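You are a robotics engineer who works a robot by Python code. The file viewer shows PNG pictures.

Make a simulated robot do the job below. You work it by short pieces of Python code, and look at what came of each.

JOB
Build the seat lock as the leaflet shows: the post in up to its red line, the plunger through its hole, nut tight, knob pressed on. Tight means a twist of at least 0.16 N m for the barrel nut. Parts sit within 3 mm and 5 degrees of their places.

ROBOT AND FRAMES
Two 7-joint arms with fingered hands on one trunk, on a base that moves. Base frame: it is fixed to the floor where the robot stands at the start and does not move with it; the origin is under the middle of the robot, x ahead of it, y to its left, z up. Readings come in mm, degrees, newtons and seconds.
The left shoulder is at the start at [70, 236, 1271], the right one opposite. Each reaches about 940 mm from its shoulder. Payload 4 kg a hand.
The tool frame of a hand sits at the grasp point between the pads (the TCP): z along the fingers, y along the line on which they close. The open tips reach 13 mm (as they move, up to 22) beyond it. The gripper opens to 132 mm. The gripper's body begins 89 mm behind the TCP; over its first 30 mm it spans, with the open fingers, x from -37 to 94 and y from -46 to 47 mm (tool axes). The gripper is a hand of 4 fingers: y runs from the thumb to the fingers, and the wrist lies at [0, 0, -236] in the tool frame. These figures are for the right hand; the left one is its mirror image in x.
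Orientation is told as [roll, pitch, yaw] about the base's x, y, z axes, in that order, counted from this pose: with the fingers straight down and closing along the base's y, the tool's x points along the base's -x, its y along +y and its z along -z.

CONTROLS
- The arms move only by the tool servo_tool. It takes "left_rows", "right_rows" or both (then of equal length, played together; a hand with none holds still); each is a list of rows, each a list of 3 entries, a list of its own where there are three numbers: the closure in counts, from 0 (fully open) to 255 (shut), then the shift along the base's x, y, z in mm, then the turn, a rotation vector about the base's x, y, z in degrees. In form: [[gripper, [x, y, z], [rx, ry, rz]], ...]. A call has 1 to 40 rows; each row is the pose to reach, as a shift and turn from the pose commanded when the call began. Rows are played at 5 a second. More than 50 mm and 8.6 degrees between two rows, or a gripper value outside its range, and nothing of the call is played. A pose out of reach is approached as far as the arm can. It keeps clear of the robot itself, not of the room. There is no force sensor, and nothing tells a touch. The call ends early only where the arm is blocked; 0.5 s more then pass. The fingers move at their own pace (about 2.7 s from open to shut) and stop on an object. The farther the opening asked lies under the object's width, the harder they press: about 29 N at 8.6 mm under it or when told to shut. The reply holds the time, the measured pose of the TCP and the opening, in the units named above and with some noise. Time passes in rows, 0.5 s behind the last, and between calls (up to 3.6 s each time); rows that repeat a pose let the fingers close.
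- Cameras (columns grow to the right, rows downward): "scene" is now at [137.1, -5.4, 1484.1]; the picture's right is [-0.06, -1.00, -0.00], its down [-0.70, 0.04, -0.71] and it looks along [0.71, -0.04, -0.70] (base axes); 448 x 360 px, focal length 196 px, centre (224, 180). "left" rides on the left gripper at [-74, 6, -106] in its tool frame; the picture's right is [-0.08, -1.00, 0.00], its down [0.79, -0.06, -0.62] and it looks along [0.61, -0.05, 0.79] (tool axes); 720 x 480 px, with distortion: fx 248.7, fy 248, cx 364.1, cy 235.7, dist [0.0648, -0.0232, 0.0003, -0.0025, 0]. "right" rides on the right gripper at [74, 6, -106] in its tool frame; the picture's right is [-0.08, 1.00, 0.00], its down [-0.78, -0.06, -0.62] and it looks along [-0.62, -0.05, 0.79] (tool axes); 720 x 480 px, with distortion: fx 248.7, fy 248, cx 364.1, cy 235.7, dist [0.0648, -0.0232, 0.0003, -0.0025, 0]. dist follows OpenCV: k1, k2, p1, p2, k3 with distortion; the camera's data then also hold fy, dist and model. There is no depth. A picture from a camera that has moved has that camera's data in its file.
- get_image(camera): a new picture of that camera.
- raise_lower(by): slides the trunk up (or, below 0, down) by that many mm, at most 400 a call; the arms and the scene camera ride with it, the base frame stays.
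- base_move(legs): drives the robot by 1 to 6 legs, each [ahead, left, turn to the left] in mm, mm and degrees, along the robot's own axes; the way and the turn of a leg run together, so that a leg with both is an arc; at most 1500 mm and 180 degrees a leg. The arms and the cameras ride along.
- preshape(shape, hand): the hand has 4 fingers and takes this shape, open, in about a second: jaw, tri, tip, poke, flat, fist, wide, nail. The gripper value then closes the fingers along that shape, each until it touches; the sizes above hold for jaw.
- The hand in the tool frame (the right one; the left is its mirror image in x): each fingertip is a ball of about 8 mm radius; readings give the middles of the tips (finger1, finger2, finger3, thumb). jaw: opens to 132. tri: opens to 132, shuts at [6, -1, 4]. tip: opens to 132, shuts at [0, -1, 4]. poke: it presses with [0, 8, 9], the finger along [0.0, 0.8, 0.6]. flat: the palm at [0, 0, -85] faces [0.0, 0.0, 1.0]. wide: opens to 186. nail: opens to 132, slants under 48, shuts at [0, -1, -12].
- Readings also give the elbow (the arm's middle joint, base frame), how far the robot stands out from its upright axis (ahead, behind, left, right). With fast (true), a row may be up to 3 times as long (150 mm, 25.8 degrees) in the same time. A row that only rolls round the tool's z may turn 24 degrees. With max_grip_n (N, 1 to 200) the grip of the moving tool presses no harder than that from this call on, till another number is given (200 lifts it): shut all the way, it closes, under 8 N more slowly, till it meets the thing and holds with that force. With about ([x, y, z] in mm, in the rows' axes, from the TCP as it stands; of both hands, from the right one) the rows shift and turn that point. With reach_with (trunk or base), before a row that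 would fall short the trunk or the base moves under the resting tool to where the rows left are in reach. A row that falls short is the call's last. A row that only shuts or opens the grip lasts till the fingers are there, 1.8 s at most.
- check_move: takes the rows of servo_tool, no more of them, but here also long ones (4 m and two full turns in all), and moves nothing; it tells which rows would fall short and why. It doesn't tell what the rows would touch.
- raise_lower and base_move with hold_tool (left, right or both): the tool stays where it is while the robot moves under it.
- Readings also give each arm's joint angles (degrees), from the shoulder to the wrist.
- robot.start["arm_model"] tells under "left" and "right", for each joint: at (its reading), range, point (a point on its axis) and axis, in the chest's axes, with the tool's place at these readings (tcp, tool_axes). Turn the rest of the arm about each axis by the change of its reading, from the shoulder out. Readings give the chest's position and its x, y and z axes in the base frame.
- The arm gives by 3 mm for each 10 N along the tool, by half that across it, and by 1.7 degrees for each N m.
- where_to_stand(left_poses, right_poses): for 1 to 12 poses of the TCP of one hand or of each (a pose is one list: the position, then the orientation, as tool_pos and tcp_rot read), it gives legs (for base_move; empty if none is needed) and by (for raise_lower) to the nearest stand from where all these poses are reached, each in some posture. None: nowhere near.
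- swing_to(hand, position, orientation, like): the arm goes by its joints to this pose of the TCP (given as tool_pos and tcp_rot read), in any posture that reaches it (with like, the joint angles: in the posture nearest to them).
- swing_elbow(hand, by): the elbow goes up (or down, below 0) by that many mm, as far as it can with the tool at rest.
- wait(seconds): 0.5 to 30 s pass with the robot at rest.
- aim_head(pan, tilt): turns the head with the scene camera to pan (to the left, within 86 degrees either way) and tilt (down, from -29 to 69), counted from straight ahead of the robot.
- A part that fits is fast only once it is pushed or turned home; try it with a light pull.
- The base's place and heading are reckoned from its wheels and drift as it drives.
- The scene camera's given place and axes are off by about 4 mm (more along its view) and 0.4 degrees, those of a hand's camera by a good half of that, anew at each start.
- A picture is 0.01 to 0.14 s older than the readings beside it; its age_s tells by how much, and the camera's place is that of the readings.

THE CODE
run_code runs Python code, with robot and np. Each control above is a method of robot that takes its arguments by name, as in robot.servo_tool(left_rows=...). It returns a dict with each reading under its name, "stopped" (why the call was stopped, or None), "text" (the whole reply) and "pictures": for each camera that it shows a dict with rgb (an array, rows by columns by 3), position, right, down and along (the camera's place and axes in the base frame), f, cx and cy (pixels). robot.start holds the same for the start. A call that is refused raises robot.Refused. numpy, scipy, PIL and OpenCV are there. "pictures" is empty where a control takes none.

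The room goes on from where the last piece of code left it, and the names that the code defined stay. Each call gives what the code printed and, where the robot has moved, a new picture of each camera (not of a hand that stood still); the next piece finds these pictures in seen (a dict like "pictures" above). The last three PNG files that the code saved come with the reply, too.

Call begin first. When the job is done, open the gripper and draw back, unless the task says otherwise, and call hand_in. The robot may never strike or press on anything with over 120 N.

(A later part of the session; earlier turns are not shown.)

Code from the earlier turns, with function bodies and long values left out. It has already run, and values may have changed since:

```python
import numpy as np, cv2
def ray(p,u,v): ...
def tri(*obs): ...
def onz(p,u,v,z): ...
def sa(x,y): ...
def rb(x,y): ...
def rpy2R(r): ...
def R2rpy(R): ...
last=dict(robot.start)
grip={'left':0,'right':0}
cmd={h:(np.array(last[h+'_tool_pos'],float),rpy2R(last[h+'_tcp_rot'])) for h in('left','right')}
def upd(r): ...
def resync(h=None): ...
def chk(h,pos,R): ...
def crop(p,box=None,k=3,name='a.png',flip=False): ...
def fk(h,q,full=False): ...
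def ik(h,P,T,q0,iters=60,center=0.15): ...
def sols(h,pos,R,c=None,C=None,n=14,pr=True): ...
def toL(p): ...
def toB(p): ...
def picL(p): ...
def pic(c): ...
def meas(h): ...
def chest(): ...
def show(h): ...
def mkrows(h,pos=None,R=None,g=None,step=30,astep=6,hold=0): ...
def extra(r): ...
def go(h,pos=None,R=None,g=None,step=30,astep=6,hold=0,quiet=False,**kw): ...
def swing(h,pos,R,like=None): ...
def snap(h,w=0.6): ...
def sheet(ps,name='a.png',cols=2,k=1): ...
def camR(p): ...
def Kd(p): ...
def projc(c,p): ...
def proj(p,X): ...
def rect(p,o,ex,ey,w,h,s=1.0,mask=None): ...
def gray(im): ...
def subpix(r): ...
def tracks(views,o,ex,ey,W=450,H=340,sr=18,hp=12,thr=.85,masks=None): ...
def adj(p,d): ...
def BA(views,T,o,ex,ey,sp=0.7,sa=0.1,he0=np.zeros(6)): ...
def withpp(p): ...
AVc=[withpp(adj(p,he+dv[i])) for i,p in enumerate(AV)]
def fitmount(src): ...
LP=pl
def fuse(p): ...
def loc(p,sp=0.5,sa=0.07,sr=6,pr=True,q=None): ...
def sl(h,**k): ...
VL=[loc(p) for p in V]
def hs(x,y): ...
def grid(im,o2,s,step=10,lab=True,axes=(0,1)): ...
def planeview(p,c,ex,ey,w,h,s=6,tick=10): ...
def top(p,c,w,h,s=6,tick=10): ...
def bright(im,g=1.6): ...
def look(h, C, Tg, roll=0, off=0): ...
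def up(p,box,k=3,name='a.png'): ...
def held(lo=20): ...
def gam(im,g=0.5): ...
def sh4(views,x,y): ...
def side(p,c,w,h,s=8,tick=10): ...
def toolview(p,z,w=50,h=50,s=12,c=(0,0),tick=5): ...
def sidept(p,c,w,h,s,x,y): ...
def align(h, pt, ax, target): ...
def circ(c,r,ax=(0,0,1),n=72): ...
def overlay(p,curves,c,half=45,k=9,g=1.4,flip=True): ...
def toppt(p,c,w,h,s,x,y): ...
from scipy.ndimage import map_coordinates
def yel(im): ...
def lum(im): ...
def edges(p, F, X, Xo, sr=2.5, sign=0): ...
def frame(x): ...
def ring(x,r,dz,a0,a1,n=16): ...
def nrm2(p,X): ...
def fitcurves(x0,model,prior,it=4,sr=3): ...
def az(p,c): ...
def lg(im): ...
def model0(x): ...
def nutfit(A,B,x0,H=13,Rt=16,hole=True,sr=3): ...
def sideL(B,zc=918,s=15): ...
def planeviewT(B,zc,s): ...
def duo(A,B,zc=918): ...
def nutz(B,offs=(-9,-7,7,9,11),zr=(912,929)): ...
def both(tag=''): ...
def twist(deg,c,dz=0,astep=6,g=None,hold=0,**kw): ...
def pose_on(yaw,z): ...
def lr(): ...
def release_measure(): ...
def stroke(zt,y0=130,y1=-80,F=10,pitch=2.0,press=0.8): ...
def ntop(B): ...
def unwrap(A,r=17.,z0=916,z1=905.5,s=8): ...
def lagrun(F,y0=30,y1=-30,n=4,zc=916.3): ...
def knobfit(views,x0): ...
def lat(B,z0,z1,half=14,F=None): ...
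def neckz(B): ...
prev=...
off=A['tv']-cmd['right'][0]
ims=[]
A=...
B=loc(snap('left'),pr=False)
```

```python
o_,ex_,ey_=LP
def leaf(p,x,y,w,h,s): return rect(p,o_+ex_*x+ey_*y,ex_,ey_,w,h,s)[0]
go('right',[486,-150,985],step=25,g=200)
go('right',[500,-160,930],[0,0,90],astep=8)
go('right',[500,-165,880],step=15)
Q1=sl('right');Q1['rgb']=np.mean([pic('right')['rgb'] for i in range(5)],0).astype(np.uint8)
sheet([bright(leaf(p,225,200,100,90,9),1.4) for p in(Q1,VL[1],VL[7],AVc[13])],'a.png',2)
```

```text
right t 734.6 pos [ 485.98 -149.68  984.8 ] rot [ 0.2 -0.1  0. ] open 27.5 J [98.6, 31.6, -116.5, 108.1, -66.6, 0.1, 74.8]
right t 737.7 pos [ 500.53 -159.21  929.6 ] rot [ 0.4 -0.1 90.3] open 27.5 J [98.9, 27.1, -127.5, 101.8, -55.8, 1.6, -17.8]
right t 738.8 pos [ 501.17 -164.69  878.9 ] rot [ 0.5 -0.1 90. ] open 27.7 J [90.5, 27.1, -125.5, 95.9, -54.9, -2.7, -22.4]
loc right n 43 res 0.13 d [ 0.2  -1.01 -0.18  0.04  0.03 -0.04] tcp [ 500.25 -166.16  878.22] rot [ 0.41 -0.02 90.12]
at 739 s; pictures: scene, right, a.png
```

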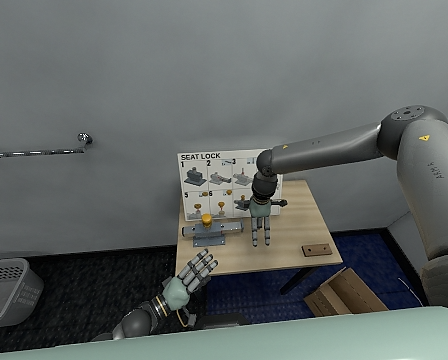

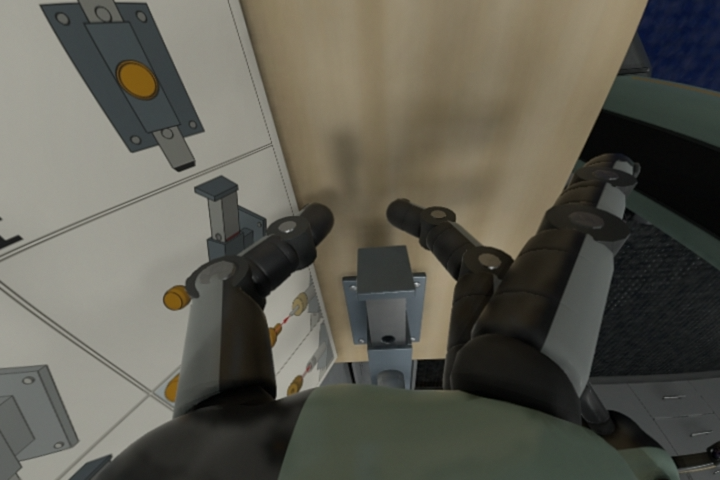

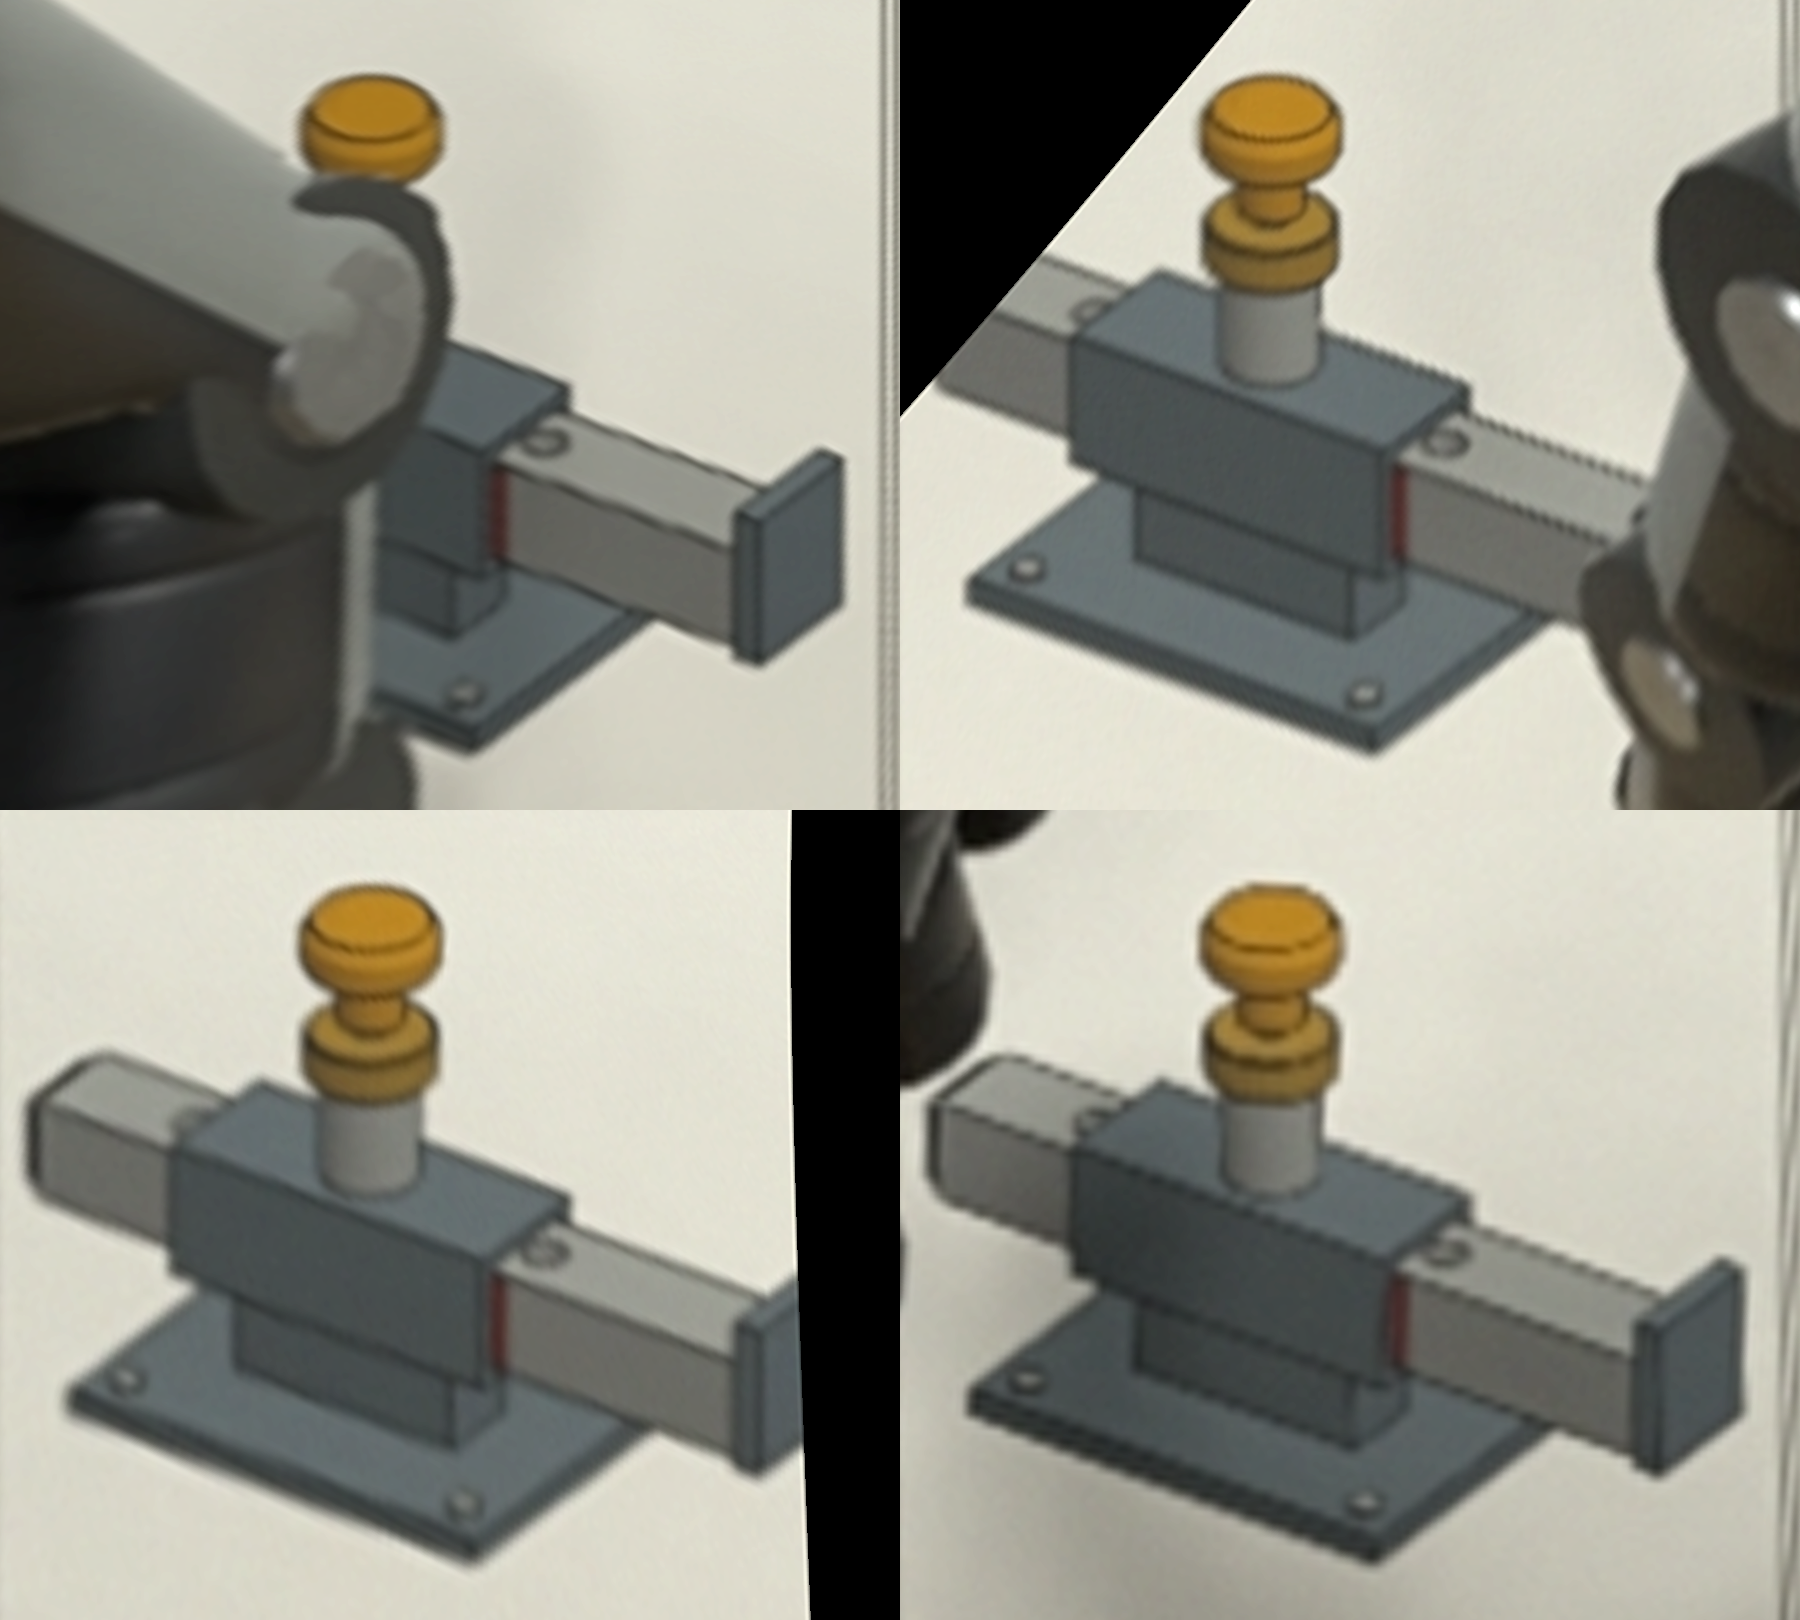

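```python
go('right',[495,-160,990],step=20,g=150)
go('right',[486.5,-60,990],[0,0,0],astep=8)
go('right',[486.5,24.3,990],step=20)
go('right',[486.5,24.3,951],step=6)
A=lr();go('right',cmd['right'][0]+np.array([486.15,24.2,950.5])-A['tv'],quiet=True)
go('right',g=255,hold=4,max_grip_n=10,quiet=True)
A=lr();B=loc(snap('left',0),pr=False);off=A['tv']-cmd['right'][0];print(A['tv'],neckz(B));ims=[side(B,[486.15,23.1,935],50,60,6,5)]
for i in range(3):
    go('right',cmd['right'][0]+[0,0,1.5],step=.75,quiet=True)
    A=lr();B=loc(snap('left',0),pr=False);d=A['tv']-cmd['right'][0]-off;nz=neckz(B)
    print('give',d,nz);ims.append(side(B,[486.15,23.1,935],50,60,6,5))
    if nz[0]>924.2: break
go('right',g=150,hold=4,max_grip_n=200,quiet=True)
B=loc(snap('left'),pr=False);print('let go',neckz(B));ims.append(side(B,[486.15,23.1,935],50,60,6,5))
sheet(ims,'a.png',5)
```

```text
right t 741.0 pos [ 492.87 -160.19  989.4 ] rot [ 0.3 -0.1 90.1] open 53.7 J [102.2, 31.3, -120.1, 107.2, -64.4, 3.4, -16.2]
right t 743.9 pos [487.21 -59.22 990.  ] rot [ 0.1 -0.3 -0.1] open 53.8 J [94.9, 19.1, -109.2, 101.6, -71.7, 0.8, 82.0]
right t 745.5 pos [485.93  23.16 990.5 ] rot [ 0.1 -0.2  0.1] open 53.8 J [95.7, 5.5, -110.2, 92.5, -70.0, 4.5, 86.8]
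right t 747.3 pos [488.76  25.28 952.1 ] rot [ 0.1 -0.2  0.1] open 53.8 J [91.9, 4.0, -113.4, 89.0, -66.6, 2.0, 85.0]
[485.42  24.83 950.42] (np.float64(922.38), np.float64(954.16))
give [-0.1  -0.59 -0.71] (np.float64(922.94), np.float64(954.56))
give [-0.03 -0.54 -1.81] (np.float64(923.0), np.float64(954.52))
give [ 0.15 -1.16 -2.83] (np.float64(923.02), np.float64(954.7))
let go (np.float64(921.7), np.float64(953.32))
at 758 s; pictures: scene, right, a.png
```

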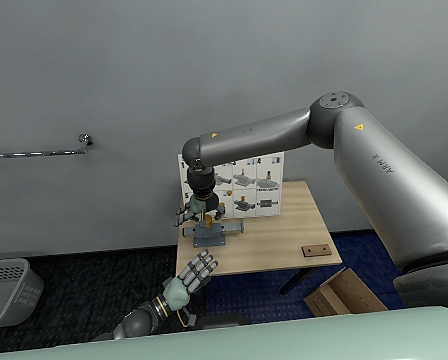

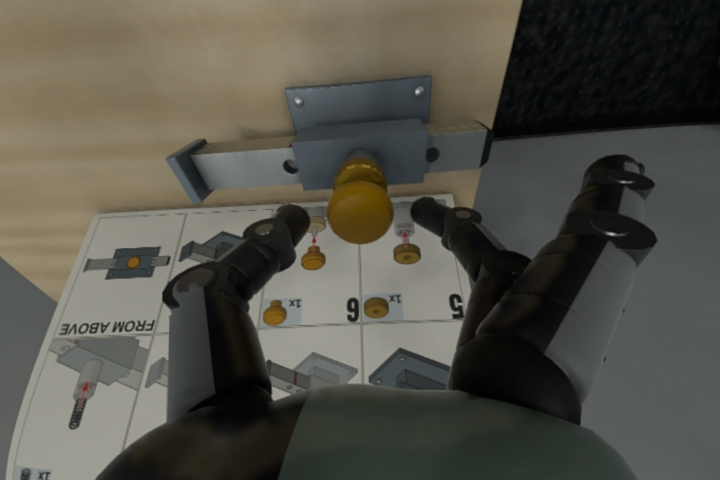

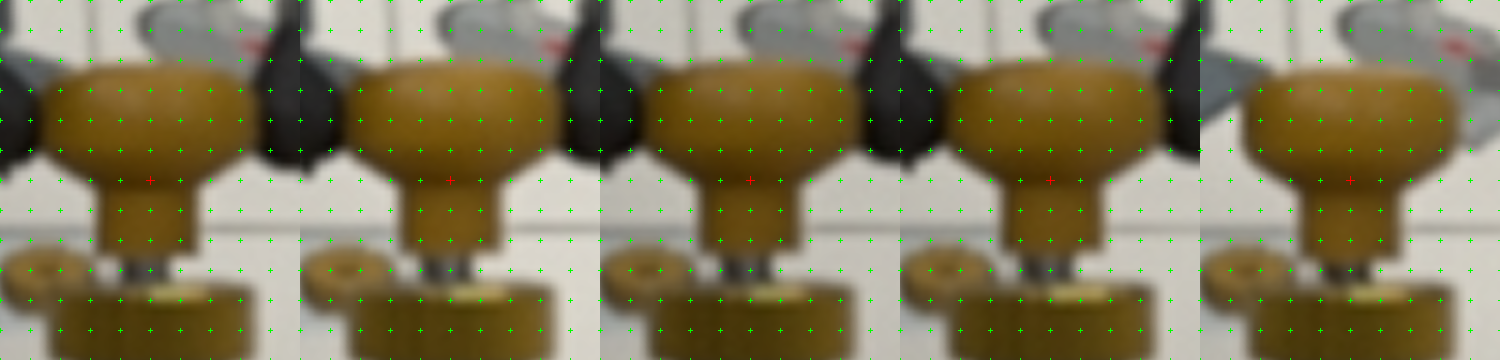

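```python
go('right',[486.5,24,1005],step=10)
go('right',[470,-40,1030],g=0,step=20)
A=sl('right')
go('right',[420,-280,1060],step=30)
upd(robot.preshape(shape='jaw',hand='right'));grip['right']=0
B=sl('left');print(neckz(B),ntop(B))
sheet([planeview(B,[471.3,10,880],[0,-1,0],[0,0,-1],270,180,5,200)],'a.png',1)
sheet([top(A,[486.3,10,869],270,110,5,10)],'b.png',1)
go('left',cmd['left'][0]+[-20,170,90],step=25)
```

```text
right t 759.6 pos [ 486.58   22.99 1005.2 ] rot [ 0.2 -0.2  0.1] open 53.7 J [96.6, 5.9, -109.1, 93.1, -71.0, 5.2, 86.9]
right t 761.0 pos [ 470.15  -39.69 1030.5 ] rot [ 0.2 -0.2  0.1] open 125.4 J [103.4, 16.0, -112.2, 106.5, -68.6, 6.9, 89.2]
loc right n 116 res 0.09 d [-0.83 -0.09  0.34 -0.02 -0.01 -0.02] tcp [ 470.    -40.74 1030.43] rot [ 0.14 -0.14  0.07]
right t 764.0 pos [ 420.71 -280.29 1060.6 ] rot [ 0.2 -0.2  0.1] open 131.4 J [114.8, 57.5, -121.0, 127.5, -74.1, 4.3, 67.0]
loc left n 113 res 0.12 d [ 0.96  0.53 -1.07 -0.01  0.12  0.04]
(np.float64(921.64), np.float64(952.56)) [917.48 916.8 ]
left t 767.7 pos [304.66 198.91 997.4 ] rot [  80.6   -3.  -143.8] open 131.8 J [-32.4, 82.8, -47.0, 124.0, 32.4, 29.2, 37.0]
at 768 s; pictures: scene, right, left, a.png, b.png
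```

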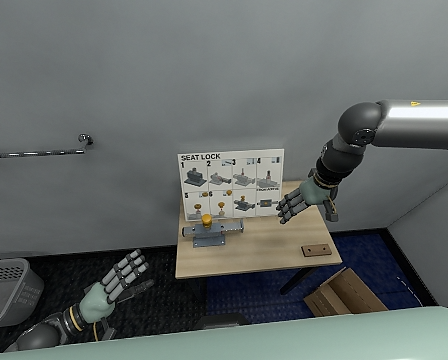

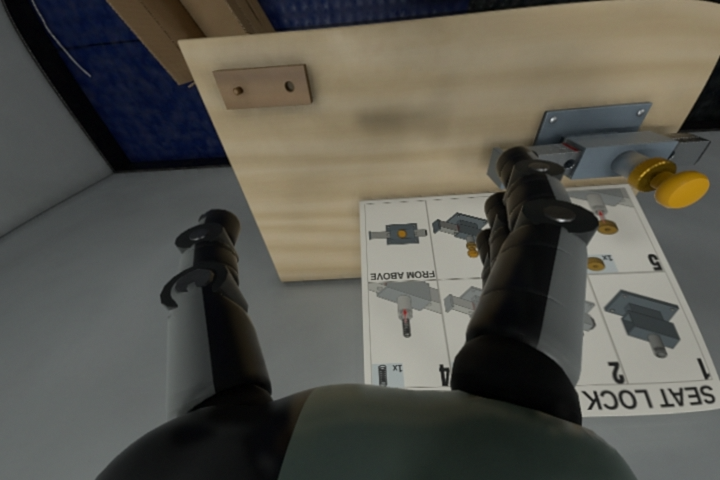

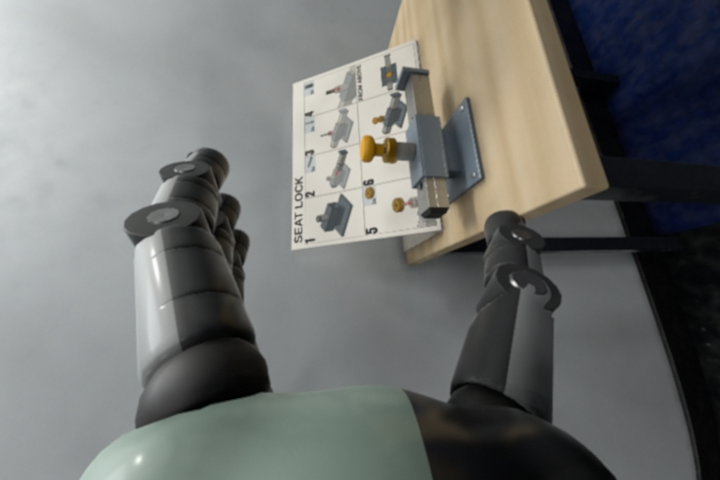

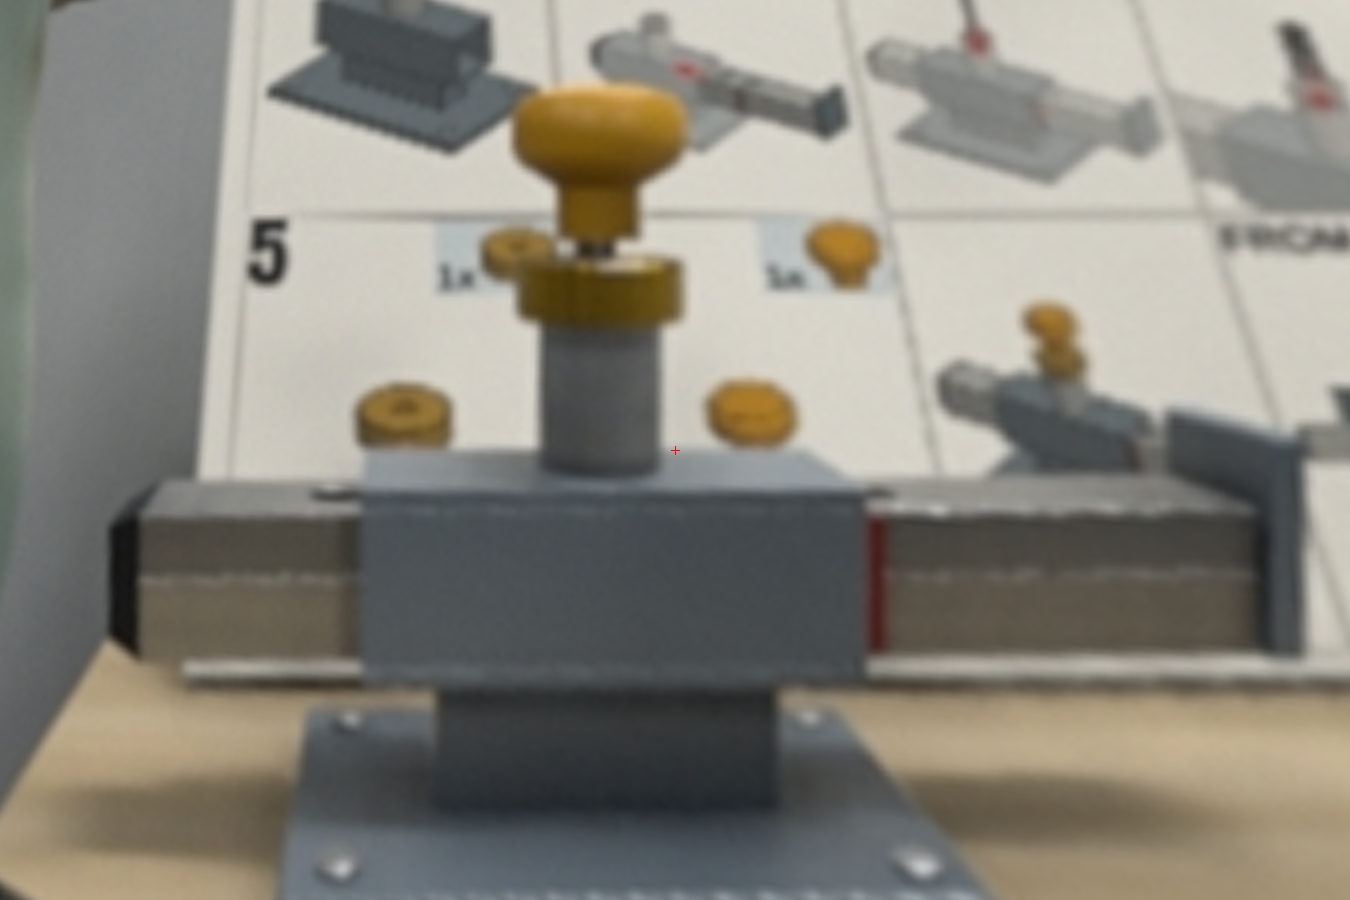

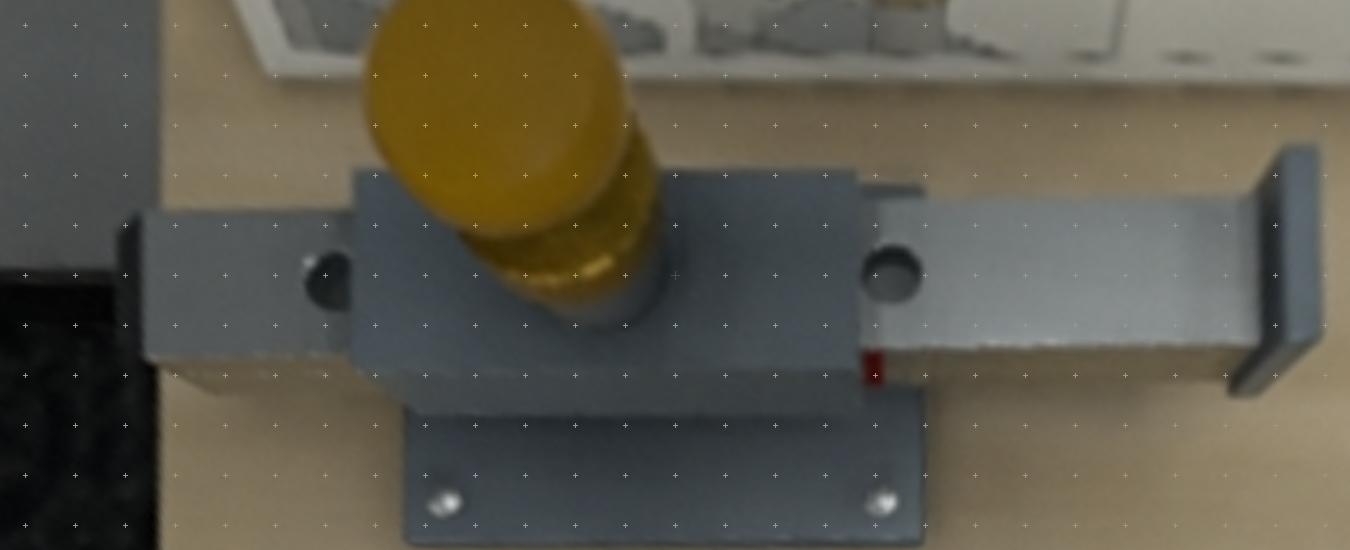

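Request:
hand_in()

```text
Handed in.
```

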